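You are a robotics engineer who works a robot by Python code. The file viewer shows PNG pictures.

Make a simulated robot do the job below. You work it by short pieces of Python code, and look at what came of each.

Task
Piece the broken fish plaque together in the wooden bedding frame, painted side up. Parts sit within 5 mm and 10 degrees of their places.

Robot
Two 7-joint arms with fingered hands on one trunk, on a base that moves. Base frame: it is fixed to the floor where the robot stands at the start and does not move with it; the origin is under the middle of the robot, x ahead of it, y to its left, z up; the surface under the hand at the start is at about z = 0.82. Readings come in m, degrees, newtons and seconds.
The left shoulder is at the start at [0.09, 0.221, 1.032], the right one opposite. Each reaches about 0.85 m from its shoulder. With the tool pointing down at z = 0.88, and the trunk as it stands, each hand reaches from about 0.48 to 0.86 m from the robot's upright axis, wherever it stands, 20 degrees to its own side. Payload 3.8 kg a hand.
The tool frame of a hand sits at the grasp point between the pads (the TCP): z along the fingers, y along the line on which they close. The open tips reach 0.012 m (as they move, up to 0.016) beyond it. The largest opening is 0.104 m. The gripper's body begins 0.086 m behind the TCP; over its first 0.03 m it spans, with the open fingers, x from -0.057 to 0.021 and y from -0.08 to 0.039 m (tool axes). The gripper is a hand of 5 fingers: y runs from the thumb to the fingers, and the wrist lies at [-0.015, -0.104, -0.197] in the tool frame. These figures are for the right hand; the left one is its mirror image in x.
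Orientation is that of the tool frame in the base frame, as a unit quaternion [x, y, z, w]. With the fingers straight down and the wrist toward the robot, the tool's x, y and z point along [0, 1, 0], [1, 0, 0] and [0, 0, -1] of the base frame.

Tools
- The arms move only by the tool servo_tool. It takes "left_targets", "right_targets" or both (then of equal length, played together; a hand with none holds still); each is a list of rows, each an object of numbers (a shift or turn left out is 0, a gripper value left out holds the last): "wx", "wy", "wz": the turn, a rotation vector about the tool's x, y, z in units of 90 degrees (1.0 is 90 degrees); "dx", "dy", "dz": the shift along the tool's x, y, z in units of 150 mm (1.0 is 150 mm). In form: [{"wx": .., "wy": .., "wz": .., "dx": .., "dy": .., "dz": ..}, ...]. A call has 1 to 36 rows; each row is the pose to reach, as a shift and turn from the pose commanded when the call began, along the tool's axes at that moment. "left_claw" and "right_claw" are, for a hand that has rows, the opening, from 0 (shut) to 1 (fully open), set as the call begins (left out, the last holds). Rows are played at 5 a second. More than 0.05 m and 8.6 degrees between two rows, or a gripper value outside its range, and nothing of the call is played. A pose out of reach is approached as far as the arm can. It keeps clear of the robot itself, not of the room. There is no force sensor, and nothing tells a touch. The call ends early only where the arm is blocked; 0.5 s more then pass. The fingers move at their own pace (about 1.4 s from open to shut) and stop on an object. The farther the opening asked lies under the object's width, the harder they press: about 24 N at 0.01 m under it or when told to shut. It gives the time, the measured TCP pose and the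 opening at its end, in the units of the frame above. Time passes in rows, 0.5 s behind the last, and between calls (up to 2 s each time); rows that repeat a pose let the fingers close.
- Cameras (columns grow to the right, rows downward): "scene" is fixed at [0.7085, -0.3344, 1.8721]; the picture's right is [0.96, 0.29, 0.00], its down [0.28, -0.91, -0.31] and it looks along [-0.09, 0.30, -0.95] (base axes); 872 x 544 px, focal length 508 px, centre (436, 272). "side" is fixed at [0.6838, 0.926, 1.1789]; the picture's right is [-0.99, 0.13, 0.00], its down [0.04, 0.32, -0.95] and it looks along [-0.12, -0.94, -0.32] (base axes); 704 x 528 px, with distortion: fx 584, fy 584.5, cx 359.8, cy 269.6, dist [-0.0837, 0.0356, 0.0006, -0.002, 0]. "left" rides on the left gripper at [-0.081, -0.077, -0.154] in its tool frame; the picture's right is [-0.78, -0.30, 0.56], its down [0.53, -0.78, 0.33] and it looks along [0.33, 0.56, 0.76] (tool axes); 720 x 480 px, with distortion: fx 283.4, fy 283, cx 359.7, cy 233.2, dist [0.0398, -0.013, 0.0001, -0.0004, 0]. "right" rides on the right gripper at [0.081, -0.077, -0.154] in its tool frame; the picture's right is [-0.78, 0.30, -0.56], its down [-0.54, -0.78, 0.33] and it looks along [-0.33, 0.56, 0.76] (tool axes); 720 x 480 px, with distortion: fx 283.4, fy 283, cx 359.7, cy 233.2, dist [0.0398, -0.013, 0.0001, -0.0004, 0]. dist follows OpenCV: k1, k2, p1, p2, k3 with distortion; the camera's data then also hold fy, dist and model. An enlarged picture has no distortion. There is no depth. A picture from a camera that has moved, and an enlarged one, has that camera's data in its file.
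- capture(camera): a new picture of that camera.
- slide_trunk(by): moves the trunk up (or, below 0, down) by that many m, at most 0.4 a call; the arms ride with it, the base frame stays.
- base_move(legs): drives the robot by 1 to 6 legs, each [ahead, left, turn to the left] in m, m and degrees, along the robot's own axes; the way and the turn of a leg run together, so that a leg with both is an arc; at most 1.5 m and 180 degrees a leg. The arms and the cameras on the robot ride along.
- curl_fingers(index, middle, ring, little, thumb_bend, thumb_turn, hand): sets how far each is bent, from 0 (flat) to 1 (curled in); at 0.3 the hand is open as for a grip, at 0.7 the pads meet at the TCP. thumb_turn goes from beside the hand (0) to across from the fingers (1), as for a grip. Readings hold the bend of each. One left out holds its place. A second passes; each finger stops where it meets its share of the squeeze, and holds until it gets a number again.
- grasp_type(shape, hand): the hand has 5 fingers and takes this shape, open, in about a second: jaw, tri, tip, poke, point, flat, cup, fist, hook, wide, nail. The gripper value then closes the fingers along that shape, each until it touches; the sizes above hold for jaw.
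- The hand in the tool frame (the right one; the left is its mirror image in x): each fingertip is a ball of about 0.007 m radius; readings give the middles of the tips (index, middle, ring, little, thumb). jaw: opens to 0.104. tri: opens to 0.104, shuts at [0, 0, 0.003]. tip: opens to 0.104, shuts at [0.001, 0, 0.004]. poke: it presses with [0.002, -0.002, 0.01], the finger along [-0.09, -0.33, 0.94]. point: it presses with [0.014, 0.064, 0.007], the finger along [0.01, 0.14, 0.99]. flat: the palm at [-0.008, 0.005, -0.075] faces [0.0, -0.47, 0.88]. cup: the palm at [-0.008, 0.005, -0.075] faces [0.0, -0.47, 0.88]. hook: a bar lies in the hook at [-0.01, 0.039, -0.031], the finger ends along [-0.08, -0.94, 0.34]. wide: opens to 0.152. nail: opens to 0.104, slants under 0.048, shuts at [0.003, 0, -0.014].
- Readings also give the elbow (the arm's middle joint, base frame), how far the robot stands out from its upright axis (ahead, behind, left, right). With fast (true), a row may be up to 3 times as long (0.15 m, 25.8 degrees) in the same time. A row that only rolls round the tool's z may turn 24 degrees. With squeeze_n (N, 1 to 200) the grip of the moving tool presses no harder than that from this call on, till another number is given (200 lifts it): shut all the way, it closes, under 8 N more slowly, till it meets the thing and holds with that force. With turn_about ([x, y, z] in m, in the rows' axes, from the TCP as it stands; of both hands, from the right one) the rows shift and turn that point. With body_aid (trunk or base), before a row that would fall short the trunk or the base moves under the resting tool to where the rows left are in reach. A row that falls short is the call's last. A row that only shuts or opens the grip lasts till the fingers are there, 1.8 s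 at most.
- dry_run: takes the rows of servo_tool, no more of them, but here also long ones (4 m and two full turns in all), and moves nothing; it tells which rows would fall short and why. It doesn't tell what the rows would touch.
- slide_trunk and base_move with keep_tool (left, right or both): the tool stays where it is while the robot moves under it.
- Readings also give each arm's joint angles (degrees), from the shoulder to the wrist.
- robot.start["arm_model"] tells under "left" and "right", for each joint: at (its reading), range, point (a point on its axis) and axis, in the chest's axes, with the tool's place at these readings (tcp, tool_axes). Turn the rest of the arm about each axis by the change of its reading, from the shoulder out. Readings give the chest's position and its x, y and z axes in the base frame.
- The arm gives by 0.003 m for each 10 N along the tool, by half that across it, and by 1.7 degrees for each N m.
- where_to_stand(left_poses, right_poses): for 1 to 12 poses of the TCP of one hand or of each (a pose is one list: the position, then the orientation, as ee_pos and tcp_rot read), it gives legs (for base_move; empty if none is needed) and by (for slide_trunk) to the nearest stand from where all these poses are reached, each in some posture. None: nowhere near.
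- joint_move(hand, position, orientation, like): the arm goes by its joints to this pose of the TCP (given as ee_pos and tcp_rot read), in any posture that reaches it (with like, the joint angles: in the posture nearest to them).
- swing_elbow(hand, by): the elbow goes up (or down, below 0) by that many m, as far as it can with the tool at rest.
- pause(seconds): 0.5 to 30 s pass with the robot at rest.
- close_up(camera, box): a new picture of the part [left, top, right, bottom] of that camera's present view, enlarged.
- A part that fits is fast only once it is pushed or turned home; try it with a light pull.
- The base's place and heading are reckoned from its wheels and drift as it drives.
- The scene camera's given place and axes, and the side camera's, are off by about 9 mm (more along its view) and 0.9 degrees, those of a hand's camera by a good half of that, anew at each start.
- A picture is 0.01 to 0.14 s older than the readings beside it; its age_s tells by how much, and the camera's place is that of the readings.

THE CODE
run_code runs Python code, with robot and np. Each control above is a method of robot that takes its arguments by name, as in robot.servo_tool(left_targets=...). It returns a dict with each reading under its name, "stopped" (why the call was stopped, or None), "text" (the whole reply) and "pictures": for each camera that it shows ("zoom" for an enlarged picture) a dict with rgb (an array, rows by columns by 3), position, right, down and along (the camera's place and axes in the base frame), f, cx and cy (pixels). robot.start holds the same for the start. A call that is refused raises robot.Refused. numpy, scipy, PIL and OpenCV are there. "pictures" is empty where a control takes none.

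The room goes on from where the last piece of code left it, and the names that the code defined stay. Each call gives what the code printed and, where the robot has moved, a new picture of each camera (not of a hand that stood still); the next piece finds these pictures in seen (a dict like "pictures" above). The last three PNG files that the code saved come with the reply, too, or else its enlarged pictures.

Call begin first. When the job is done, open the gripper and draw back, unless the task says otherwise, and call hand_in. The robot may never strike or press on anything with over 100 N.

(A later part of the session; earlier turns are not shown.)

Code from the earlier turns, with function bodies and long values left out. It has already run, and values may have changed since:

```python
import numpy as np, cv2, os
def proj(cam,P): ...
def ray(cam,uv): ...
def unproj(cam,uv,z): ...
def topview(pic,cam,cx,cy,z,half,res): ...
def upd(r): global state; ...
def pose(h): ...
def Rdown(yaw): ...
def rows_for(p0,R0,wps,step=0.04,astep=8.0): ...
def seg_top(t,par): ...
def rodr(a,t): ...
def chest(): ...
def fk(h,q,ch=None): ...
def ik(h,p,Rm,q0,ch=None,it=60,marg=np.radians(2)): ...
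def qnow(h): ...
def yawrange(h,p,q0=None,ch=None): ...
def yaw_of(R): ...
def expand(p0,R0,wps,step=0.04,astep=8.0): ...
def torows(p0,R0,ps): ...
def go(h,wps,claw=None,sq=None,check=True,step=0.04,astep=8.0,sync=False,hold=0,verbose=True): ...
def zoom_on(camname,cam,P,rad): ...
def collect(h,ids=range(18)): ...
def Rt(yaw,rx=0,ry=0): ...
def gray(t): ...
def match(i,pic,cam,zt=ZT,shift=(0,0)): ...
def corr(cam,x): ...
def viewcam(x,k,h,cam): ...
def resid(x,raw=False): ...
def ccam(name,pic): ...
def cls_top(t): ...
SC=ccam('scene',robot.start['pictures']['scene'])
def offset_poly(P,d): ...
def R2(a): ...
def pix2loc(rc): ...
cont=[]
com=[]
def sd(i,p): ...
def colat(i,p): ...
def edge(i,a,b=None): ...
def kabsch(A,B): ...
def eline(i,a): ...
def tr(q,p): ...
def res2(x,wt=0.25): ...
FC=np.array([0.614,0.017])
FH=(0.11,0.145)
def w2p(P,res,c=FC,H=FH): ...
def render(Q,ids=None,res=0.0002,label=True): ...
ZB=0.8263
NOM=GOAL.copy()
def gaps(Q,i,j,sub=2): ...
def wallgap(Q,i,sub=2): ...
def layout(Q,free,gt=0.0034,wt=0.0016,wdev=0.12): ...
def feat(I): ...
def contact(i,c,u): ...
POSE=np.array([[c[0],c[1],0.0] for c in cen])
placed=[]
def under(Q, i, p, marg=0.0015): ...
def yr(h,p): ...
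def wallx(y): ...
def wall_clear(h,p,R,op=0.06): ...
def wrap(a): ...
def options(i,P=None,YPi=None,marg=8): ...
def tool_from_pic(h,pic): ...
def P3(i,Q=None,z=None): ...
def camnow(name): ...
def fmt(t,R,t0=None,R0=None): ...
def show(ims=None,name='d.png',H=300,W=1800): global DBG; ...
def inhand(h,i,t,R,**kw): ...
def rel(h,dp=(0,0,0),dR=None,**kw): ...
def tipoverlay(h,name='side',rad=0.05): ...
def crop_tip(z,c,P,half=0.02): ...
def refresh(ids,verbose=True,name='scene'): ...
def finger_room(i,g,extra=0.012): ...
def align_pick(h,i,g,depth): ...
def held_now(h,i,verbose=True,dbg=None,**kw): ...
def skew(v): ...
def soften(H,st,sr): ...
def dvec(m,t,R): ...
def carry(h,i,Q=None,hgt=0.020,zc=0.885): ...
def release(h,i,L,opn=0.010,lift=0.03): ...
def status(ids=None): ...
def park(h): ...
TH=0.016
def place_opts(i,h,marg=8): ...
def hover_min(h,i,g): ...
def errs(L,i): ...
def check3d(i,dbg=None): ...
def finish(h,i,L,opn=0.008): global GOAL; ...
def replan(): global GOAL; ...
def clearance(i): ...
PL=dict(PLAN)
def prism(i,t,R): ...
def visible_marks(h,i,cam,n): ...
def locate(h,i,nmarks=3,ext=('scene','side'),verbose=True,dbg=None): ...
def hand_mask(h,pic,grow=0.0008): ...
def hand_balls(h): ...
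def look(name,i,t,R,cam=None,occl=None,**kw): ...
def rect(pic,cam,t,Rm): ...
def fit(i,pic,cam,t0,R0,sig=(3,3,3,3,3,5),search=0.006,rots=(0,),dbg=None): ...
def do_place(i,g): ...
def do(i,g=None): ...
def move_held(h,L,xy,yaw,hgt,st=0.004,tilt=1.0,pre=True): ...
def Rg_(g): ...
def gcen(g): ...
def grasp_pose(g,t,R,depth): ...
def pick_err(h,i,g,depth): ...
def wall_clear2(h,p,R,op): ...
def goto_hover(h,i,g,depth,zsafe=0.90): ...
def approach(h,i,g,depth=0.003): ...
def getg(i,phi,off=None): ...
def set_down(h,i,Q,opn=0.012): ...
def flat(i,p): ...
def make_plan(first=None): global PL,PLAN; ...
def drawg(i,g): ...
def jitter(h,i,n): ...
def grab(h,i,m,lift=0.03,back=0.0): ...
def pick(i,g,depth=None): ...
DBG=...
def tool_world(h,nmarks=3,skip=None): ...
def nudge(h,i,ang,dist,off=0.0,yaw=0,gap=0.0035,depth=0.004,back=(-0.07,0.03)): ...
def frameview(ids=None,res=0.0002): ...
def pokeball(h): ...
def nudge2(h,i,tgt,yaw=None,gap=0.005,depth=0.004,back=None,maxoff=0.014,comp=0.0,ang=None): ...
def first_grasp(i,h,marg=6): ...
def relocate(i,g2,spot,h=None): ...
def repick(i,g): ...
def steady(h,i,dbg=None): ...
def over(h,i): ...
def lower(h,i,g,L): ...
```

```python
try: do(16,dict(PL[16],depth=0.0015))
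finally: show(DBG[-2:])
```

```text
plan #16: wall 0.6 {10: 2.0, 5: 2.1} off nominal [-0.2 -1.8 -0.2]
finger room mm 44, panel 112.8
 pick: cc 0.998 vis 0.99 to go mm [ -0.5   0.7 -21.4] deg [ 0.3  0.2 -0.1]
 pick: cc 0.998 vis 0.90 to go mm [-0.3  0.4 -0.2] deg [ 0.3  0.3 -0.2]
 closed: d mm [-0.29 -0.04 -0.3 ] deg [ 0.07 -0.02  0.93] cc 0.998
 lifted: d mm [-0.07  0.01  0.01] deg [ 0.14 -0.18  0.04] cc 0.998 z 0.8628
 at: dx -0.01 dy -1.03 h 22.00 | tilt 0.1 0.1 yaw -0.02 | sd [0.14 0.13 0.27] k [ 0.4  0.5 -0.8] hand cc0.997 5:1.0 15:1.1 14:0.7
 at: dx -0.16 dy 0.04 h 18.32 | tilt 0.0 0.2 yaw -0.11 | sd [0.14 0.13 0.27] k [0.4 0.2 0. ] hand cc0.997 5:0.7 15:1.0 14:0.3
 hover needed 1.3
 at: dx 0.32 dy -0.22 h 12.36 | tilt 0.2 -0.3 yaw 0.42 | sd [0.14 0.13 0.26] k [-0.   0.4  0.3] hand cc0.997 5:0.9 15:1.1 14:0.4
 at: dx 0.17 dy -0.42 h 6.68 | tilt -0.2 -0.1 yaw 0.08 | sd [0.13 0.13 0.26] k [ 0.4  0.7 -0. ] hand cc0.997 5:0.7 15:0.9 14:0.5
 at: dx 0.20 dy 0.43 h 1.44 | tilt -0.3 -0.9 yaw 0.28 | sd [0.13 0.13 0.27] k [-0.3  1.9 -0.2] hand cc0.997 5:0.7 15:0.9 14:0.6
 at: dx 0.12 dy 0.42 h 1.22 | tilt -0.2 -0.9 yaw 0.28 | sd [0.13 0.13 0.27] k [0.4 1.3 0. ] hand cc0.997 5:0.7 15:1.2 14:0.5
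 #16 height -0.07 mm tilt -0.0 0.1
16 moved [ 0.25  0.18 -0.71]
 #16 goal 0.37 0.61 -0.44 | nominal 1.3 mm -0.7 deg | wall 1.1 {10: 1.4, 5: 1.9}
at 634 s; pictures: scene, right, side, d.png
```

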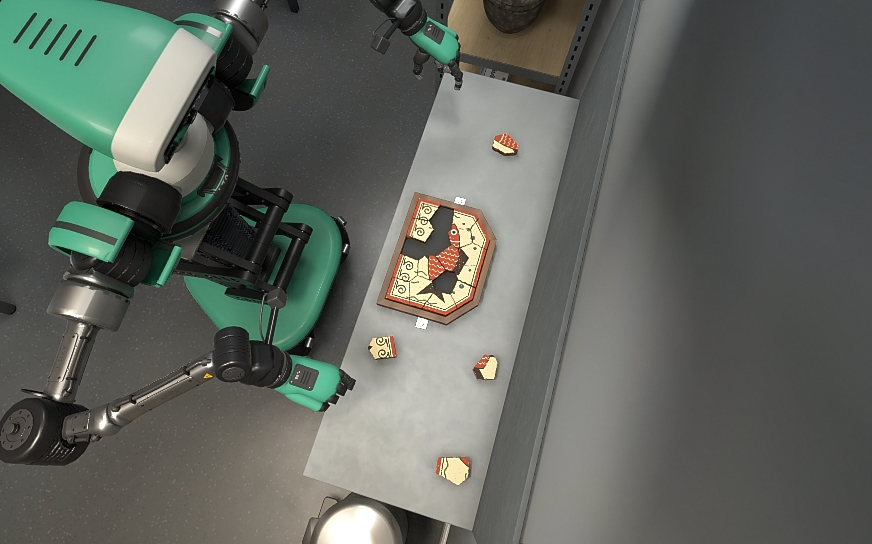

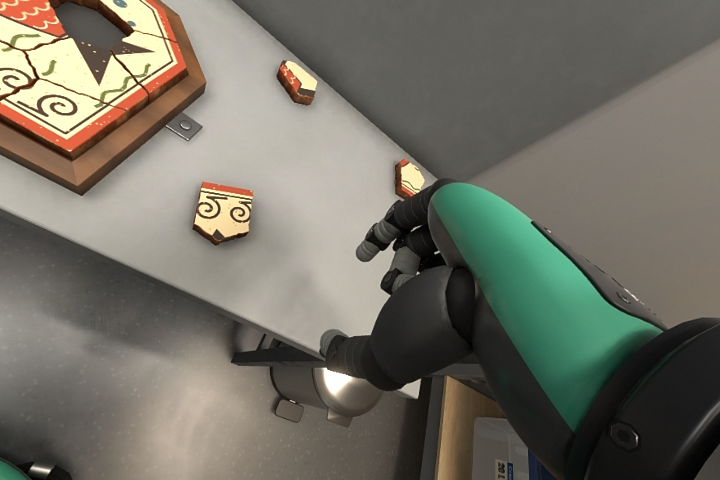

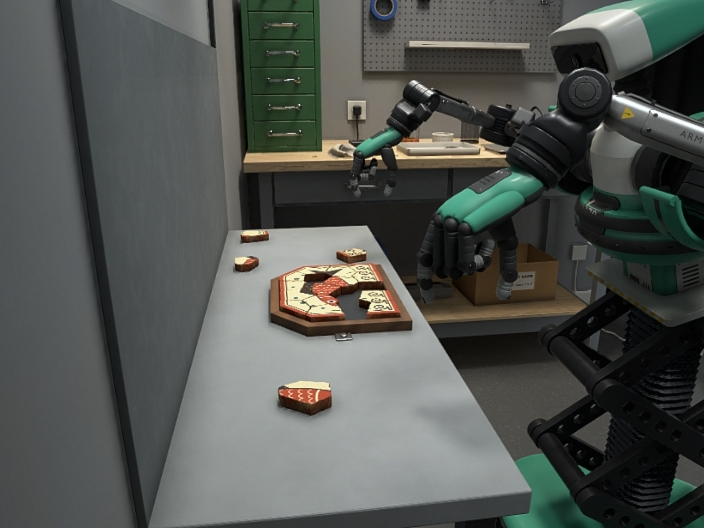

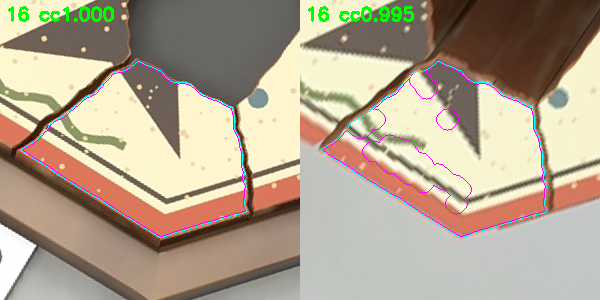

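```python
try:
    relocate(9,PL[9],(0.60,-0.27))
    repick(9,PL[9]);do_place(9,PL[9])
finally: show(DBG[-2:])
```

```text
first grip {'phi': -63.0, 'yp': -63.0, 'w': 0.042, 'ang': 12.141, 'off': 0.002, 'bulge': -12.305, 'lean': 0.0, 'wc': 0.197}
set-down yaw 39.0 re-pick yaw -39.0
finger room mm 45, panel 196.9
 pick: cc 0.996 vis 0.97 to go mm [ -0.3   0.8 -19.9] deg [ 0.1  0.1 -0.4]
 pick: cc 0.997 vis 0.92 to go mm [0.2 0.4 0.1] deg [0.2 0.  0.1]
 closed: d mm [0.3  0.62 0.54] deg [ 0.03 -0.22 -0.22] cc 0.996
 lifted: d mm [0.   0.   0.02] deg [ 0.24 -0.23 -0.25] cc 0.993 z 0.8651
 set down [ 599.9 -271.2  833.4] rot [ -0.    0.  102.2]
9 moved [0.74 0.64 0.12]
plan #9: wall 0.8 {12: 1.8, 2: 1.8, 15: 2.3} off nominal [-1.6  0.1  0.1]
finger room mm 117, panel 178.4
 pick: cc 0.999 vis 0.99 to go mm [ -0.9  -0.8 -21. ] deg [ 0.2  0.  -0.2]
 pick: cc 0.998 vis 0.96 to go mm [-0.2  0.7  0.1] deg [ 0.2 -0.1 -0.2]
 pick: cc 0.998 vis 0.96 to go mm [-0.1  0.4  0. ] deg [ 0.2 -0.1 -0.2]
 closed: d mm [-1.35  0.56  0.38] deg [-0.09 -0.02  0.54] cc 0.998
 lifted: d mm [ 0.09 -0.03  0.08] deg [-0.09 -0.04 -0.21] cc 0.998 z 0.8633
 at: dx -0.96 dy -1.05 h 22.05 | tilt -0.4 0.3 yaw 0.10 | sd [0.1  0.08 0.15] k [0.  0.3 0.2] hand cc0.999 2:0.6 4:0.6 0:0.3 side:0.7
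 at: dx -0.38 dy -0.31 h 17.85 | tilt 0.1 0.1 yaw 0.05 | sd [0.1  0.08 0.15] k [-0.7  1.2 -1. ] hand cc0.999 2:0.5 4:0.6 0:0.4 side:0.8
 hover needed 0.8
 at: dx 0.15 dy -0.27 h 12.98 | tilt 0.2 0.1 yaw 0.05 | sd [0.1  0.08 0.15] k [0.1 0.9 0.2] hand cc0.999 2:0.5 4:0.6 0:0.3 side:0.9
 at: dx 0.07 dy 0.70 h 5.89 | tilt 0.2 0.1 yaw 0.05 | sd [0.1  0.08 0.15] k [ 0.7  1.6 -0.8] hand cc0.999 2:0.6 4:0.4 6:0.4 side:1.1
 at: dx 0.01 dy -0.81 h 0.83 | tilt -0.5 -0.0 yaw 0.05 | sd [0.1  0.08 0.15] k [ 0.4  0.7 -0.6] hand cc0.999 2:0.5 4:0.6 0:0.6 side:0.8
 at: dx 0.23 dy -0.47 h 1.09 | tilt 0.3 -0.3 yaw 0.09 | sd [0.1  0.08 0.15] k [0.2 0.7 0. ] hand cc0.999 2:0.5 4:0.5 0:0.5 side:0.9
 #9 height -0.00 mm tilt 0.0 0.0
9 moved [ 0.08 -0.32 -0.5 ]
 #9 goal 0.31 -0.79 -0.41 | nominal 1.5 mm -0.3 deg | wall 1.0 {12: 1.1, 2: 2.3, 15: 1.5}
at 679 s; pictures: scene, right, side, d.png
```

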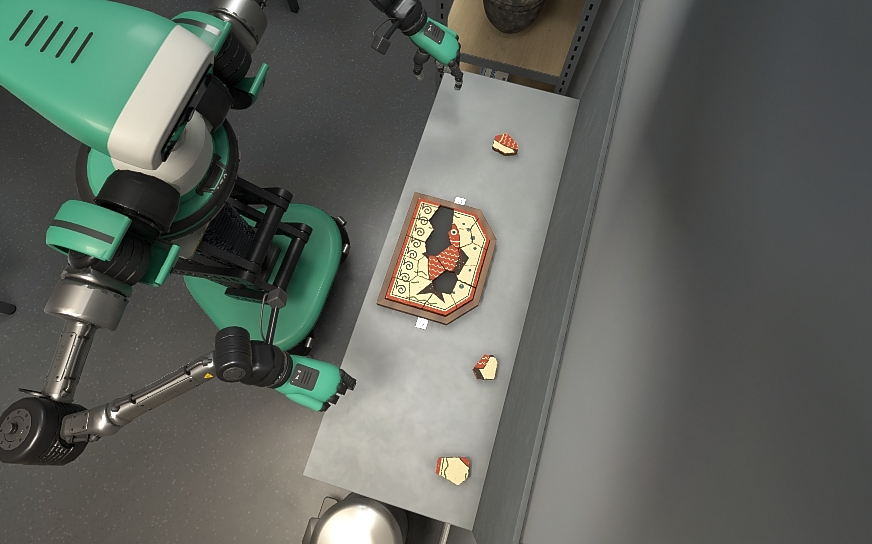

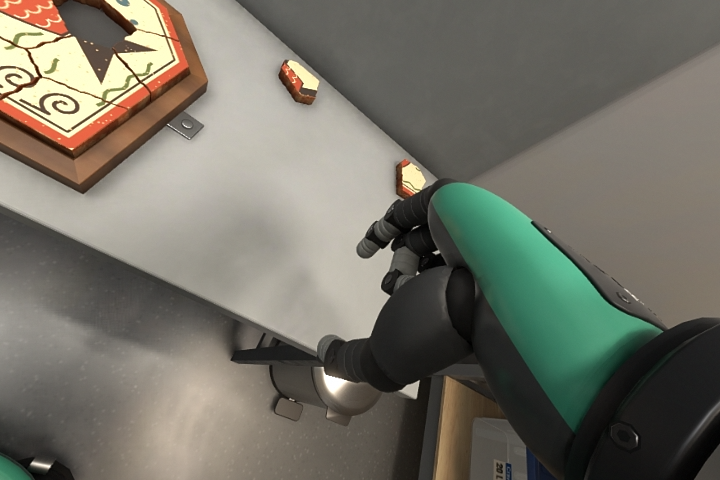

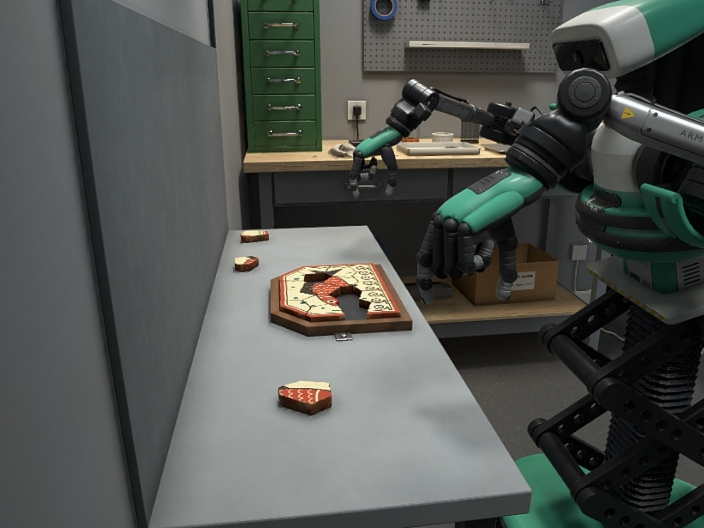

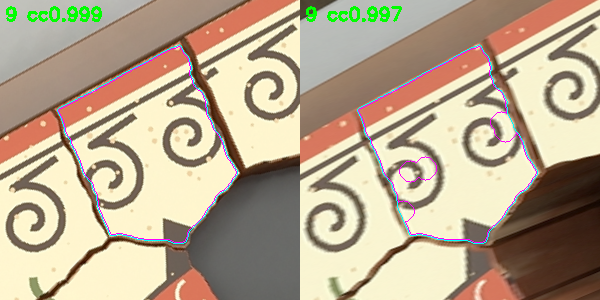

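```python
try:
    relocate(17,PL[17],(0.60,-0.28))
    repick(17,dict(PL[17],depth=0.0015));do_place(17,PL[17])
finally: show(DBG[-2:])
```

```text
first grip {'phi': -3.0, 'yp': -3.0, 'w': 0.063, 'ang': 11.001, 'off': 0.0, 'bulge': 9.876, 'lean': 0.0, 'wc': 0.01}
set-down yaw 82.5 re-pick yaw -82.5
finger room mm 185, panel 9.9
 pick: cc 0.999 vis 1.00 to go mm [  0.1   2.1 -22.2] deg [ 0.7  0.1 -0.2]
 pick: cc 0.997 vis 0.91 to go mm [-0.6 -0.9 -1. ] deg [ 0.2 -0.1  0.2]
 pick: cc 0.997 vis 0.90 to go mm [-0.1 -0.1  1. ] deg [ 0.2 -0.1  0.2]
 closed: d mm [ 0.63  0.73 -0.62] deg [-0.12  0.08  1.19] cc 0.996
 lifted: d mm [ 0.   -0.01 -0.01] deg [-0.07 -0.43  0.18] cc 0.997 z 0.8642
 set down [ 600.2 -282.4  834.5] rot [ 0.4 -0.  86.2]
17 moved [ 0.72  0.45 -0.3 ]
plan #17: wall 0.5 {2: 2.2, 4: 1.8, 6: 2.2, 0: 1.6} off nominal [-0.7  1.7  0. ]
finger room mm 111, panel 117.2
 pick: cc 0.994 vis 0.97 to go mm [ -0.4   0.7 -20.8] deg [ 0.3 -0.4 -0.2]
 pick: cc 0.992 vis 0.92 to go mm [-1.   0.3 -2.2] deg [0.3 0.3 0.3]
 pick: cc 0.992 vis 0.90 to go mm [ 0.1 -0.3  1.8] deg [0.3 0.2 0.3]
 closed: d mm [ 0.48 -0.45 -0.09] deg [-0.15 -0.2  -0.95] cc 0.987
 lifted: d mm [ 0.11 -0.08 -0.1 ] deg [ 0.23 -0.09 -0.13] cc 0.988 z 0.8642
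 at: dx -0.59 dy -1.90 h 21.23 | tilt -0.1 -0.2 yaw 0.03 | sd [0.1  0.1  0.17] k [ 0.2  0.6 -0.1] hand cc0.993 4:0.7 2:0.7 9:0.5 side:0.8
 at: dx 0.14 dy -0.52 h 19.37 | tilt -0.0 -0.3 yaw -0.00 | sd [0.1  0.1  0.17] k [-0.2  1.5  0.2] hand cc0.993 4:0.7 2:0.7 0:0.5 side:0.8
 hover needed 3.1
 at: dx -0.22 dy 0.04 h 11.81 | tilt -0.1 0.0 yaw -0.50 | sd [0.1  0.1  0.17] k [ 0.1 -0.   0.6] hand cc0.993 4:0.5 2:0.9 0:0.6 side:0.8
 at: dx -0.52 dy -0.59 h 6.43 | tilt -0.1 0.0 yaw -0.01 | sd [0.1  0.1  0.17] k [-0.1  1.6 -0.6] hand cc0.993 4:0.6 2:0.7 9:0.4 side:1.0
 at: dx 0.27 dy 0.39 h 3.45 | tilt -0.1 1.2 yaw 0.14 | sd [0.09 0.1  0.17] k [0.4 1.4 0.8] hand cc0.994 4:0.3 2:0.6 0:0.6 side:0.9
  wobble 1.2, wait
 at: dx 0.29 dy 0.39 h 3.41 | tilt -0.0 1.2 yaw 0.14 | sd [0.09 0.1  0.17] k [0.5 1.5 0.8] hand cc0.994 4:0.3 2:0.6 0:0.5 side:1.0
  wobble 1.1, wait
 at: dx 0.29 dy 0.39 h 3.40 | tilt -0.0 1.2 yaw 0.14 | sd [0.09 0.1  0.17] k [0.5 1.5 0.8] hand cc0.993 4:0.4 2:0.5 0:0.6 side:1.0
  wobble 1.1, wait
 #17 height -0.01 mm tilt -0.0 -0.0
17 moved [-0.04 -0.41  0.48]
 #17 goal 0.26 -0.02 0.63 | nominal 1.7 mm 0.7 deg | wall 0.6 {2: 2.3, 4: 2.2, 6: 1.9, 0: 1.2}
at 732 s; pictures: scene, right, side, d.png
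```

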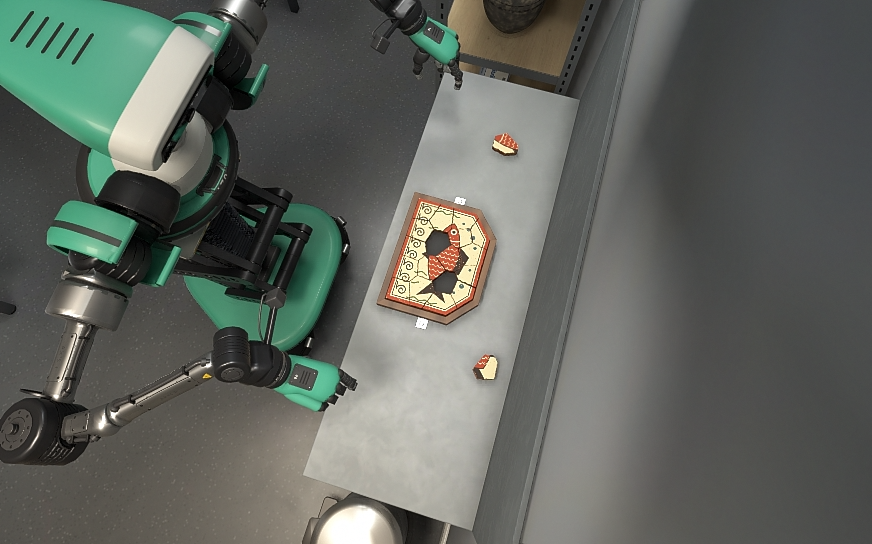

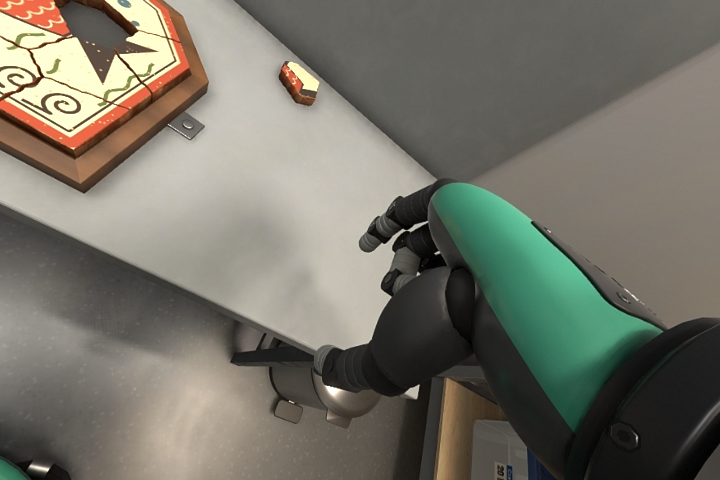

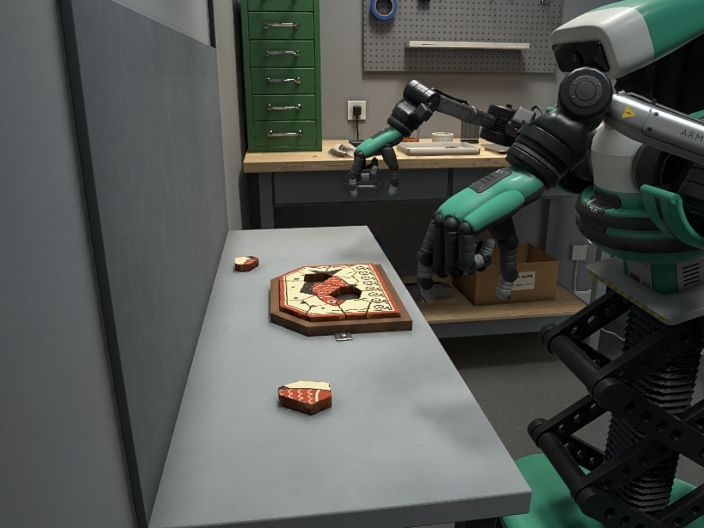

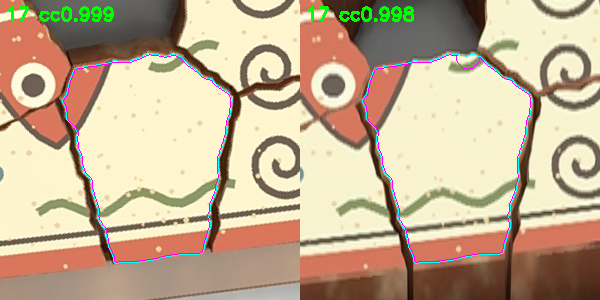

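```python
try:
    refresh(placed)
    do(3,dict(PL[3],depth=0.001))
finally: show(DBG[-2:])
```

```text
plan #3: wall 45.9 {2: 2.2, 0: 1.9, 8: 2.4, 15: 1.9, 9: 2.2, 17: 2.3} off nominal [-0.7  0.5  0.3]
finger room mm 138, panel 73.6
 pick: cc 0.995 vis 0.94 to go mm [ -2.2  -0.5 -19.4] deg [0.1 0.1 0.1]
 pick: cc 0.993 vis 0.90 to go mm [ 0.   1.1 -1.7] deg [ 0.1 -0.   0.1]
 pick: cc 0.994 vis 0.88 to go mm [-0.1 -0.2  1.2] deg [0.2 0.1 0.1]
 closed: d mm [ 0.77  0.12 -0.28] deg [-0.01  0.13 -0.79] cc 0.991
 lifted: d mm [0.08 0.01 0.05] deg [-0.03  0.44 -0.15] cc 0.989 z 0.8643
 at: dx 1.80 dy 0.93 h 21.79 | tilt 0.1 -0.3 yaw -2.00 | sd [0.06 0.06 0.11] k [-0.8  0.3 -0. ] hand cc1.000 8:0.5 2:0.8 9:0.7 scene:0.6 side:0.7
  wobble 2.0, wait
 at: dx 1.75 dy 1.14 h 21.92 | tilt 0.1 -0.3 yaw -1.95 | sd [0.06 0.06 0.11] k [-0.9  0.3 -0.1] hand cc1.000 8:0.5 2:0.8 9:0.7 scene:0.7 side:0.5
  wobble 2.0, wait
 at: dx 1.64 dy 0.97 h 21.93 | tilt 0.0 -0.2 yaw -1.51 | sd [0.06 0.06 0.11] k [-0.9  0.3 -0.1] hand cc1.000 8:0.5 2:0.8 9:0.6 scene:0.7 side:0.6
  wobble 1.6, wait
 at: dx -0.15 dy -0.08 h 18.23 | tilt -0.2 -0.1 yaw 0.58 | sd [0.06 0.06 0.11] k [-1.   0.3 -0.3] hand cc1.000 2:1.1 9:0.5 8:0.6 scene:0.6 side:0.6
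  wobble 1.1, wait
 at: dx 0.18 dy 0.35 h 18.30 | tilt 0.2 -0.2 yaw -0.80 | sd [0.06 0.06 0.11] k [-1.   0.3 -0.2] hand cc1.000 2:0.9 9:0.6 8:0.6 scene:0.4 side:0.4
 at: dx -0.49 dy 0.18 h 18.75 | tilt 0.1 0.2 yaw 0.02 | sd [0.06 0.06 0.11] k [-0.7  0.2  0.4] hand cc1.000 2:1.1 9:0.4 8:0.5 scene:0.8 side:0.5
 hover needed 10.4
 at: dx -0.09 dy -0.25 h 12.50 | tilt 0.1 0.1 yaw -0.03 | sd [0.06 0.06 0.11] k [-1.8  0.1 -0.7] hand cc1.000 2:1.2 9:0.6 15:0.8 scene:0.6 side:0.4
 at: dx 0.17 dy -0.59 h 11.84 | tilt -0.3 -0.0 yaw -0.03 | sd [0.06 0.06 0.11] k [-0.3 -0.5 -0. ] hand cc1.000 2:1.2 9:0.5 15:1.0 scene:0.4 side:0.5
 at: dx -0.17 dy 0.30 h 10.58 | tilt 0.1 -0.0 yaw -0.01 | sd [0.06 0.06 0.11] k [-0.2 -0.5 -0.1] hand cc1.000 2:1.0 9:0.4 15:1.0 scene:0.7 side:0.4
 #3 height -0.05 mm tilt 0.0 -0.0
3 moved [-0.18  0.68  1.09]
 #3 goal -0.35 0.98 1.08 | nominal 1.8 mm 1.4 deg | wall 45.7 {2: 1.2, 0: 1.5, 8: 3.0, 15: 2.9, 9: 2.3, 17: 1.3}
at 759 s; pictures: scene, left, side, d.png
```

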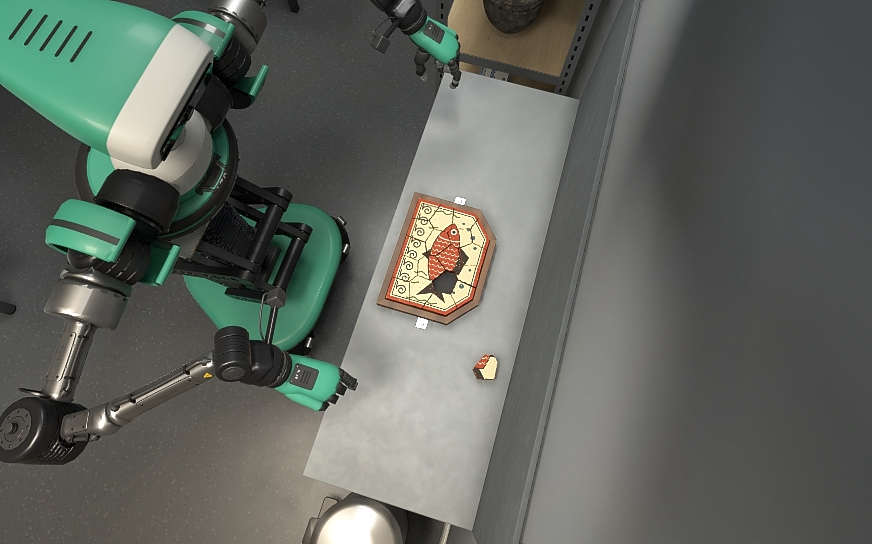

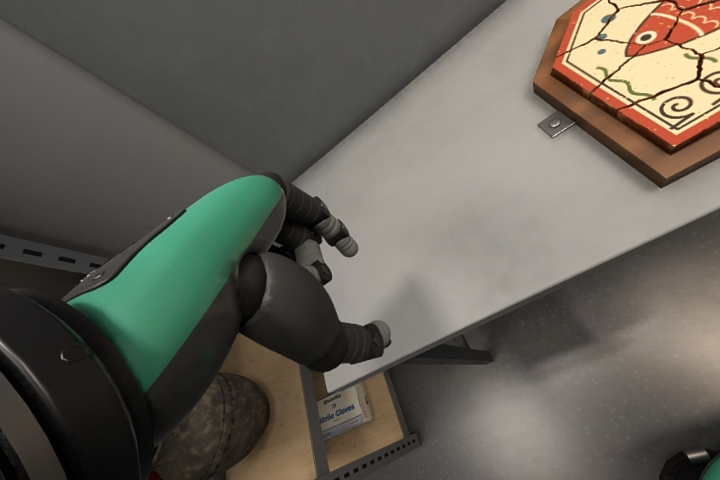

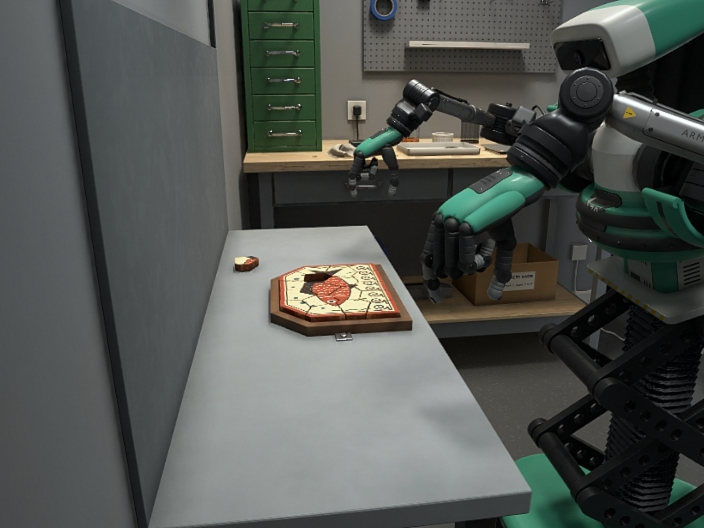

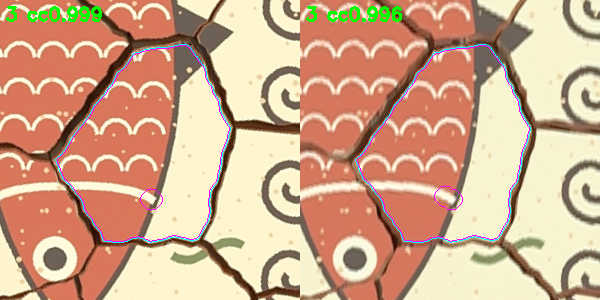

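```python
try:
    c=sorted(place_opts(11,'right'),key=lambda g:g['tc'])[:6]
    for g in c:print({k:round(float(g[k]),3) for k in('phi','yg','w','ang','off','bulge','tc')})
    g=dict(PL[11],depth=0.001);print(g['phi']);ims=[drawg(11,g)]
    relocate(11,g,(0.62,-0.26))
    repick(11,g);L=over('right',11);print(hover_min('right',11,g))
finally: show(ims+DBG[-4:])
```

```text
{'phi': 42.0, 'yg': 32.73, 'w': 0.051, 'ang': 9.599, 'off': 0.003, 'bulge': 13.216, 'tc': 22.442}
{'phi': 48.0, 'yg': 38.73, 'w': 0.052, 'ang': 15.607, 'off': 0.0, 'bulge': 10.055, 'tc': 22.656}
{'phi': 45.0, 'yg': 35.73, 'w': 0.051, 'ang': 11.522, 'off': 0.001, 'bulge': 17.117, 'tc': 23.294}
{'phi': 45.0, 'yg': 35.73, 'w': 0.051, 'ang': 11.744, 'off': 0.002, 'bulge': 10.055, 'tc': 23.41}
{'phi': 42.0, 'yg': 32.73, 'w': 0.051, 'ang': 9.599, 'off': 0.004, 'bulge': 10.659, 'tc': 24.995}
{'phi': 48.0, 'yg': 38.73, 'w': 0.052, 'ang': 13.038, 'off': -0.001, 'bulge': 17.117, 'tc': 25.491}
42
first grip {'phi': -12.0, 'yp': -12.0, 'w': 0.041, 'ang': 17.207, 'off': 0.0, 'bulge': 2.526, 'lean': 4.0, 'wc': 0.007}
set-down yaw -27.0 re-pick yaw 27.0
finger room mm 79, panel 6.6
 pick: cc 0.999 vis 1.00 to go mm [  0.6  -0.  -20.6] deg [ 0.  -0.1 -0.3]
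 pick: cc 0.998 vis 0.92 to go mm [-0.4  1.   0. ] deg [-0.  -0.1  0.1]
 pick: cc 0.997 vis 0.92 to go mm [ 0.5  0.2 -0.4] deg [0.  0.  0.1]
 closed: d mm [-0.51 -2.69 -0.72] deg [-0.07  0.17  0.4 ] cc 0.997
 lifted: d mm [-0.12 -0.03  0.15] deg [-0.12  0.    0.03] cc 0.998 z 0.8642
 set down [ 619.4 -260.5  835.3] rot [  0.   -0.1 -14.7]
11 moved [ 0.99 -0.98 -0.08]
plan #11: wall 34.9 {10: 2.1, 8: 2.0, 1: 2.6, 5: 2.6, 15: 1.9, 16: 1.8} off nominal [ 0.1 -0.3 -0.3]
finger room mm 112, panel 155.3
 pick: cc 0.999 vis 0.99 to go mm [  0.4   1.2 -20.3] deg [ 0.3  0.  -0.4]
 pick: cc 0.998 vis 0.90 to go mm [-0.9 -0.3 -0.9] deg [0.2 0.  0.1]
 pick: cc 0.998 vis 0.91 to go mm [-0.3  0.3 -0.2] deg [0.3 0.1 0.1]
 closed: d mm [ 0.15  1.3  -1.27] deg [-0.49  1.15 -0.02] cc 0.998
 lifted: d mm [ 0.04 -0.02  0.03] deg [ 0.01 -0.   -0.17] cc 0.998 z 0.8639
 at: dx -1.51 dy -0.93 h 21.40 | tilt 0.1 -0.0 yaw 0.30 | sd [0.1  0.08 0.15] k [0.5 0.1 0.6] hand cc0.999 15:0.7 5:0.6 8:0.6 side:0.3
 at: dx 0.26 dy -0.48 h 18.62 | tilt -0.3 0.5 yaw -1.08 | sd [0.11 0.08 0.15] k [-0.7  0.8 -0.4] hand cc0.999 15:0.6 5:0.6 8:0.3 side:0.7
  wobble 1.6, wait
 at: dx 0.40 dy -0.58 h 18.69 | tilt -0.4 0.5 yaw -1.17 | sd [0.11 0.08 0.15] k [-0.6  0.8 -0.5] hand cc0.999 15:0.7 5:0.5 8:0.4 side:0.7
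  wobble 1.6, wait
 at: dx 0.83 dy -0.79 h 18.61 | tilt -0.7 0.3 yaw -0.23 | sd [0.11 0.08 0.15] k [-0.6  0.9 -0.5] hand cc0.999 15:0.7 5:0.6 8:0.3 side:0.9
 at: dx -0.20 dy 0.21 h 18.98 | tilt -0.2 0.5 yaw -0.20 | sd [0.11 0.07 0.15] k [0.7 0.3 0.6] hand cc0.999 15:0.8 8:0.4 5:0.6 side:0.5
0.009769873658084573
at 794 s; pictures: scene, right, side, d.png
```

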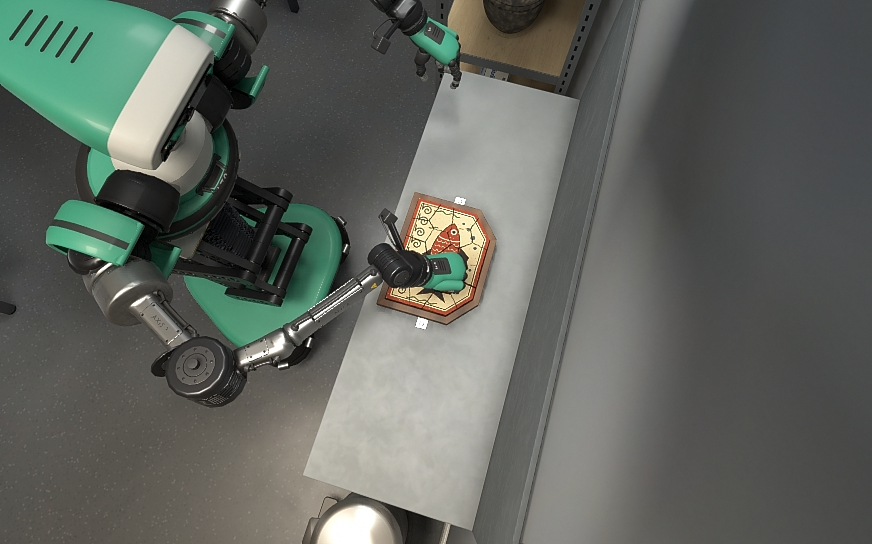

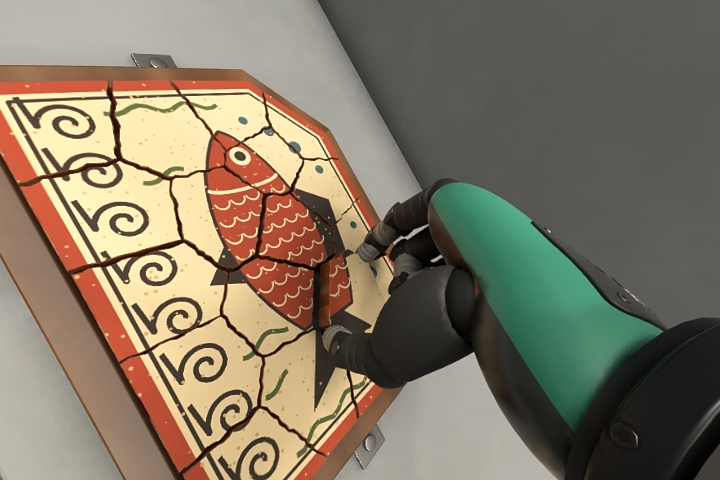

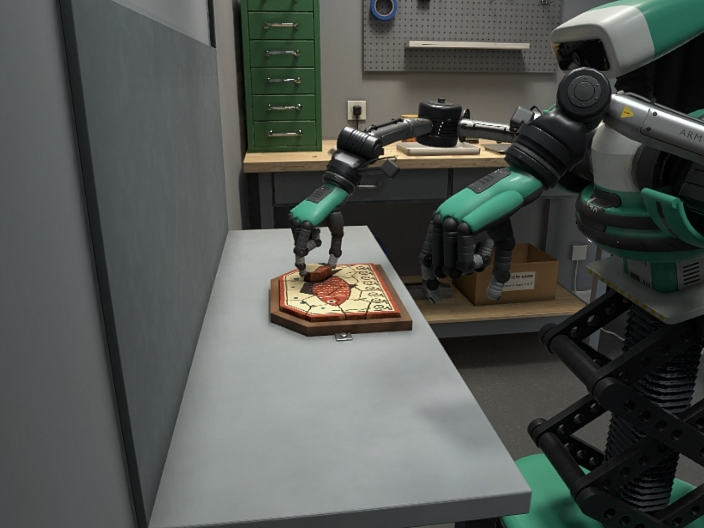

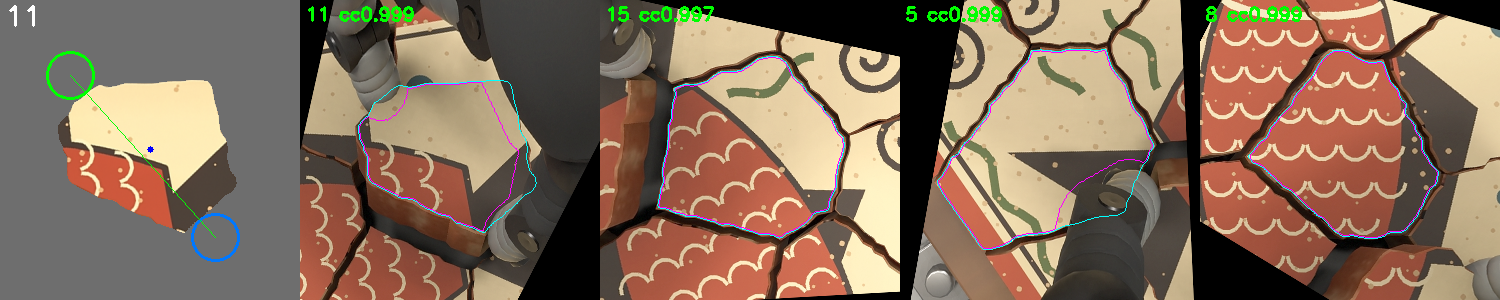

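```python
try:
    L,ok=lower('right',11,g,L);print(ok)
    if ok:
        finish('right',11,L,opn=0.006)
        go('right',[((0.46,-0.32,1.0),Rdown(0))],claw=1.0,verbose=False)
        go('left',[((0.46,0.36,1.0),Rdown(0))],claw=1.0,verbose=False)
        upd(robot.pause(seconds=3))
        refresh(range(18))
        for j in range(18):
            x=check3d(j);c=tr(POSE[j],com[j])-tr(NOM[j],com[j]);far=np.linalg.norm(tr(POSE[j],cont[j])-tr(NOM[j],cont[j]),axis=1).max()
            print('     off nominal: centre %.1f mm, worst point %.1f mm, %.1f deg'%(np.linalg.norm(c)*1e3,far*1e3,wrap(POSE[j][2]-NOM[j][2])))
finally:
    zz=zoom_on('scene',SC,(*FC,0.84),0.155)
    show([topview(zz,ccam('scene',zz),FC[0],FC[1],ZB+TH,FH,0.0003),robot.close_up(camera='side',box=[250,240,430,360])['pictures']['zoom']['rgb']],H=620,W=1800)
```

```text
hover needed 9.8
 at: dx 0.85 dy -0.50 h 12.78 | tilt -0.1 0.0 yaw -0.22 | sd [0.11 0.07 0.15] k [1.6 1.  1.2] hand cc0.999 15:0.9 8:0.4 5:1.0 side:1.2
 at: dx 0.19 dy 0.39 h 11.42 | tilt -0.1 0.1 yaw -0.18 | sd [0.11 0.07 0.15] k [ 0.8  1.3 -0.6] hand cc0.999 15:0.9 8:0.4 5:0.8 side:1.0
 at: dx 0.49 dy 0.45 h 10.01 | tilt -0.1 -0.0 yaw -0.07 | sd [0.11 0.07 0.15] k [-0.2 -0.1 -0.1] hand cc0.999 15:0.7 8:0.4 5:0.8 side:0.3
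 at: dx 0.33 dy -0.65 h 9.98 | tilt -0.0 -0.0 yaw 0.75 | sd [0.11 0.07 0.15] k [-0.4  0.5 -0.1] hand cc0.999 15:0.7 8:0.6 5:0.9 side:0.7
True
 #11 height 0.02 mm tilt 0.0 -0.0
11 moved [-1.31  0.69 -1.49]
16 moved [-0.05 -0.25  0.42]
 #11 goal -0.98 0.04 -0.74 | nominal 0.9 mm -1.0 deg | wall 35.8 {10: 3.1, 8: 1.9, 1: 3.2, 5: 1.9, 15: 1.1, 16: 1.9}
 #0 height 0.03 mm tilt 0.0 0.0
     off nominal: centre 1.2 mm, worst point 2.6 mm, -2.8 deg
 #1 height 0.02 mm tilt -0.0 0.1
     off nominal: centre 1.1 mm, worst point 1.4 mm, 0.6 deg
 #2 height -0.04 mm tilt -0.0 -0.1
     off nominal: centre 1.8 mm, worst point 2.1 mm, 0.6 deg
 #3 height -0.04 mm tilt 0.0 -0.0
     off nominal: centre 1.8 mm, worst point 2.5 mm, 1.4 deg
 #4 height -0.03 mm tilt 0.0 -0.0
     off nominal: centre 2.3 mm, worst point 2.4 mm, 0.2 deg
 #5 height 0.01 mm tilt 0.0 -0.1
     off nominal: centre 1.5 mm, worst point 1.7 mm, 0.4 deg
 #6 height -0.02 mm tilt -0.0 0.0
     off nominal: centre 1.8 mm, worst point 2.0 mm, -0.2 deg
 #7 height -0.05 mm tilt -0.0 0.0
     off nominal: centre 1.6 mm, worst point 1.7 mm, -0.2 deg
 #8 height -0.00 mm tilt -0.0 0.1
     off nominal: centre 0.4 mm, worst point 0.4 mm, 0.1 deg
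 #9 height -0.00 mm tilt 0.0 0.0
     off nominal: centre 1.5 mm, worst point 1.6 mm, -0.3 deg
 #10 height -0.03 mm tilt -0.0 0.0
     off nominal: centre 1.5 mm, worst point 1.5 mm, 0.0 deg
 #11 height 0.02 mm tilt 0.0 -0.0
     off nominal: centre 1.0 mm, worst point 1.4 mm, -1.0 deg
 #12 height -0.01 mm tilt -0.0 0.0
     off nominal: centre 1.7 mm, worst point 1.7 mm, -0.0 deg
 #13 height 0.02 mm tilt -0.0 -0.1
     off nominal: centre 1.1 mm, worst point 1.4 mm, 0.5 deg
 #14 height -0.02 mm tilt -0.1 0.0
     off nominal: centre 2.1 mm, worst point 2.2 mm, 0.1 deg
 #15 height 0.03 mm tilt 0.0 -0.1
     off nominal: centre 1.3 mm, worst point 1.5 mm, 0.3 deg
 #16 height -0.08 mm tilt -0.0 0.0
     off nominal: centre 1.5 mm, worst point 1.6 mm, -0.2 deg
 #17 height -0.00 mm tilt -0.0 0.0
     off nominal: centre 1.8 mm, worst point 2.2 mm, 0.8 deg
at 809 s; pictures: scene, right, left, side, d.png
```

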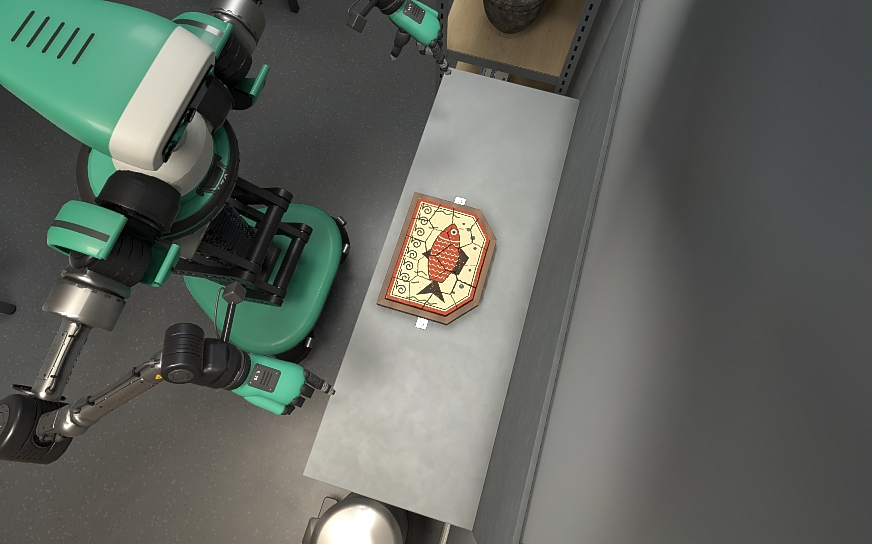

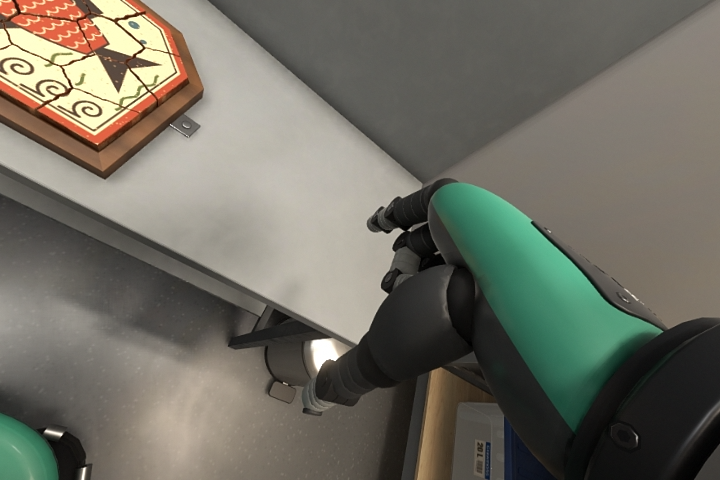

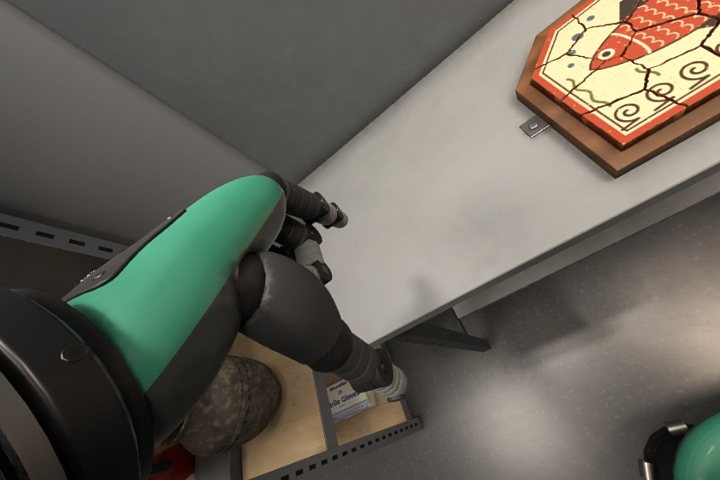

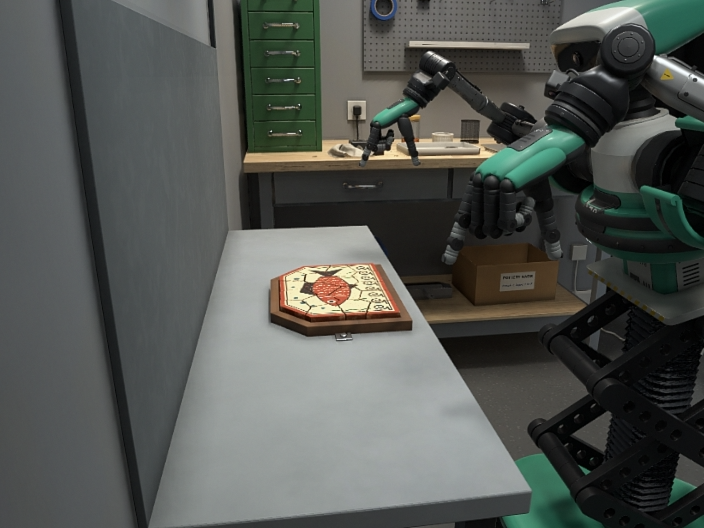

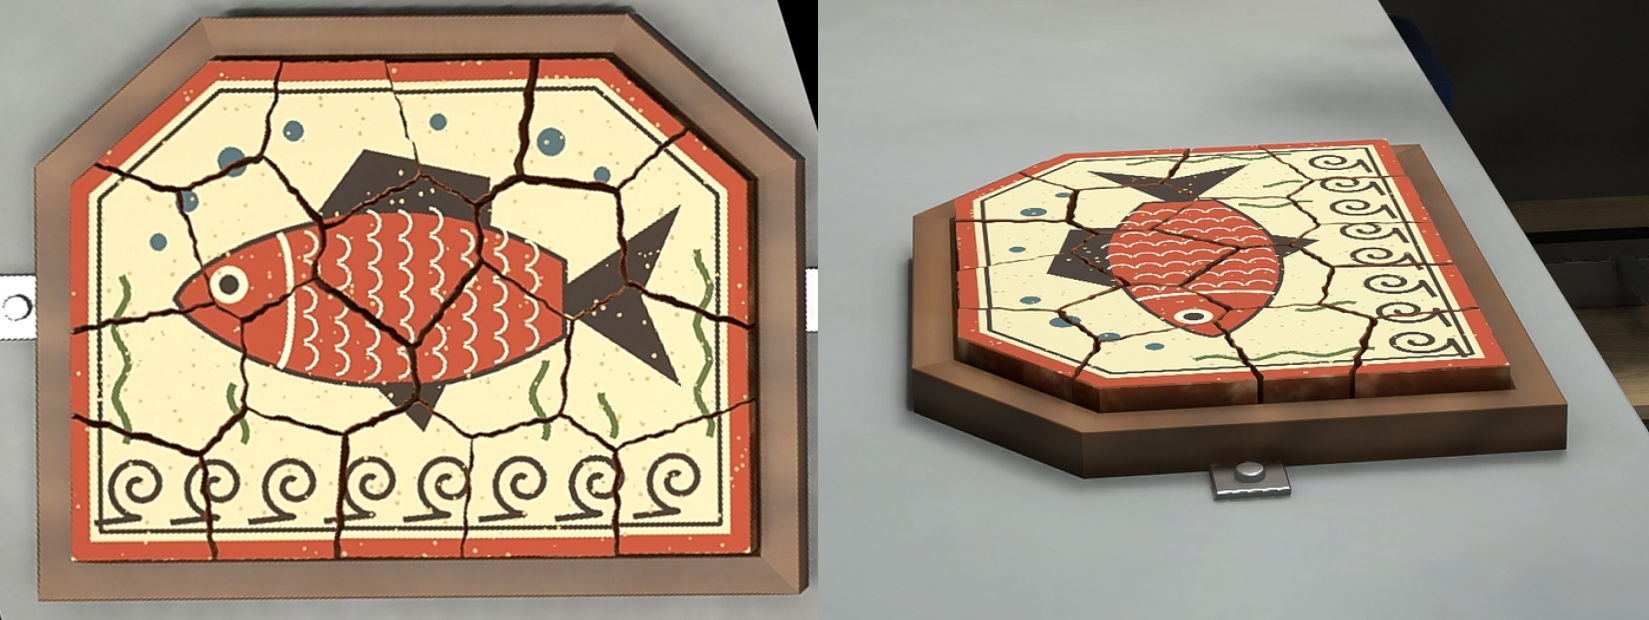

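Request:
hand_in()

```text
Handed in.
```

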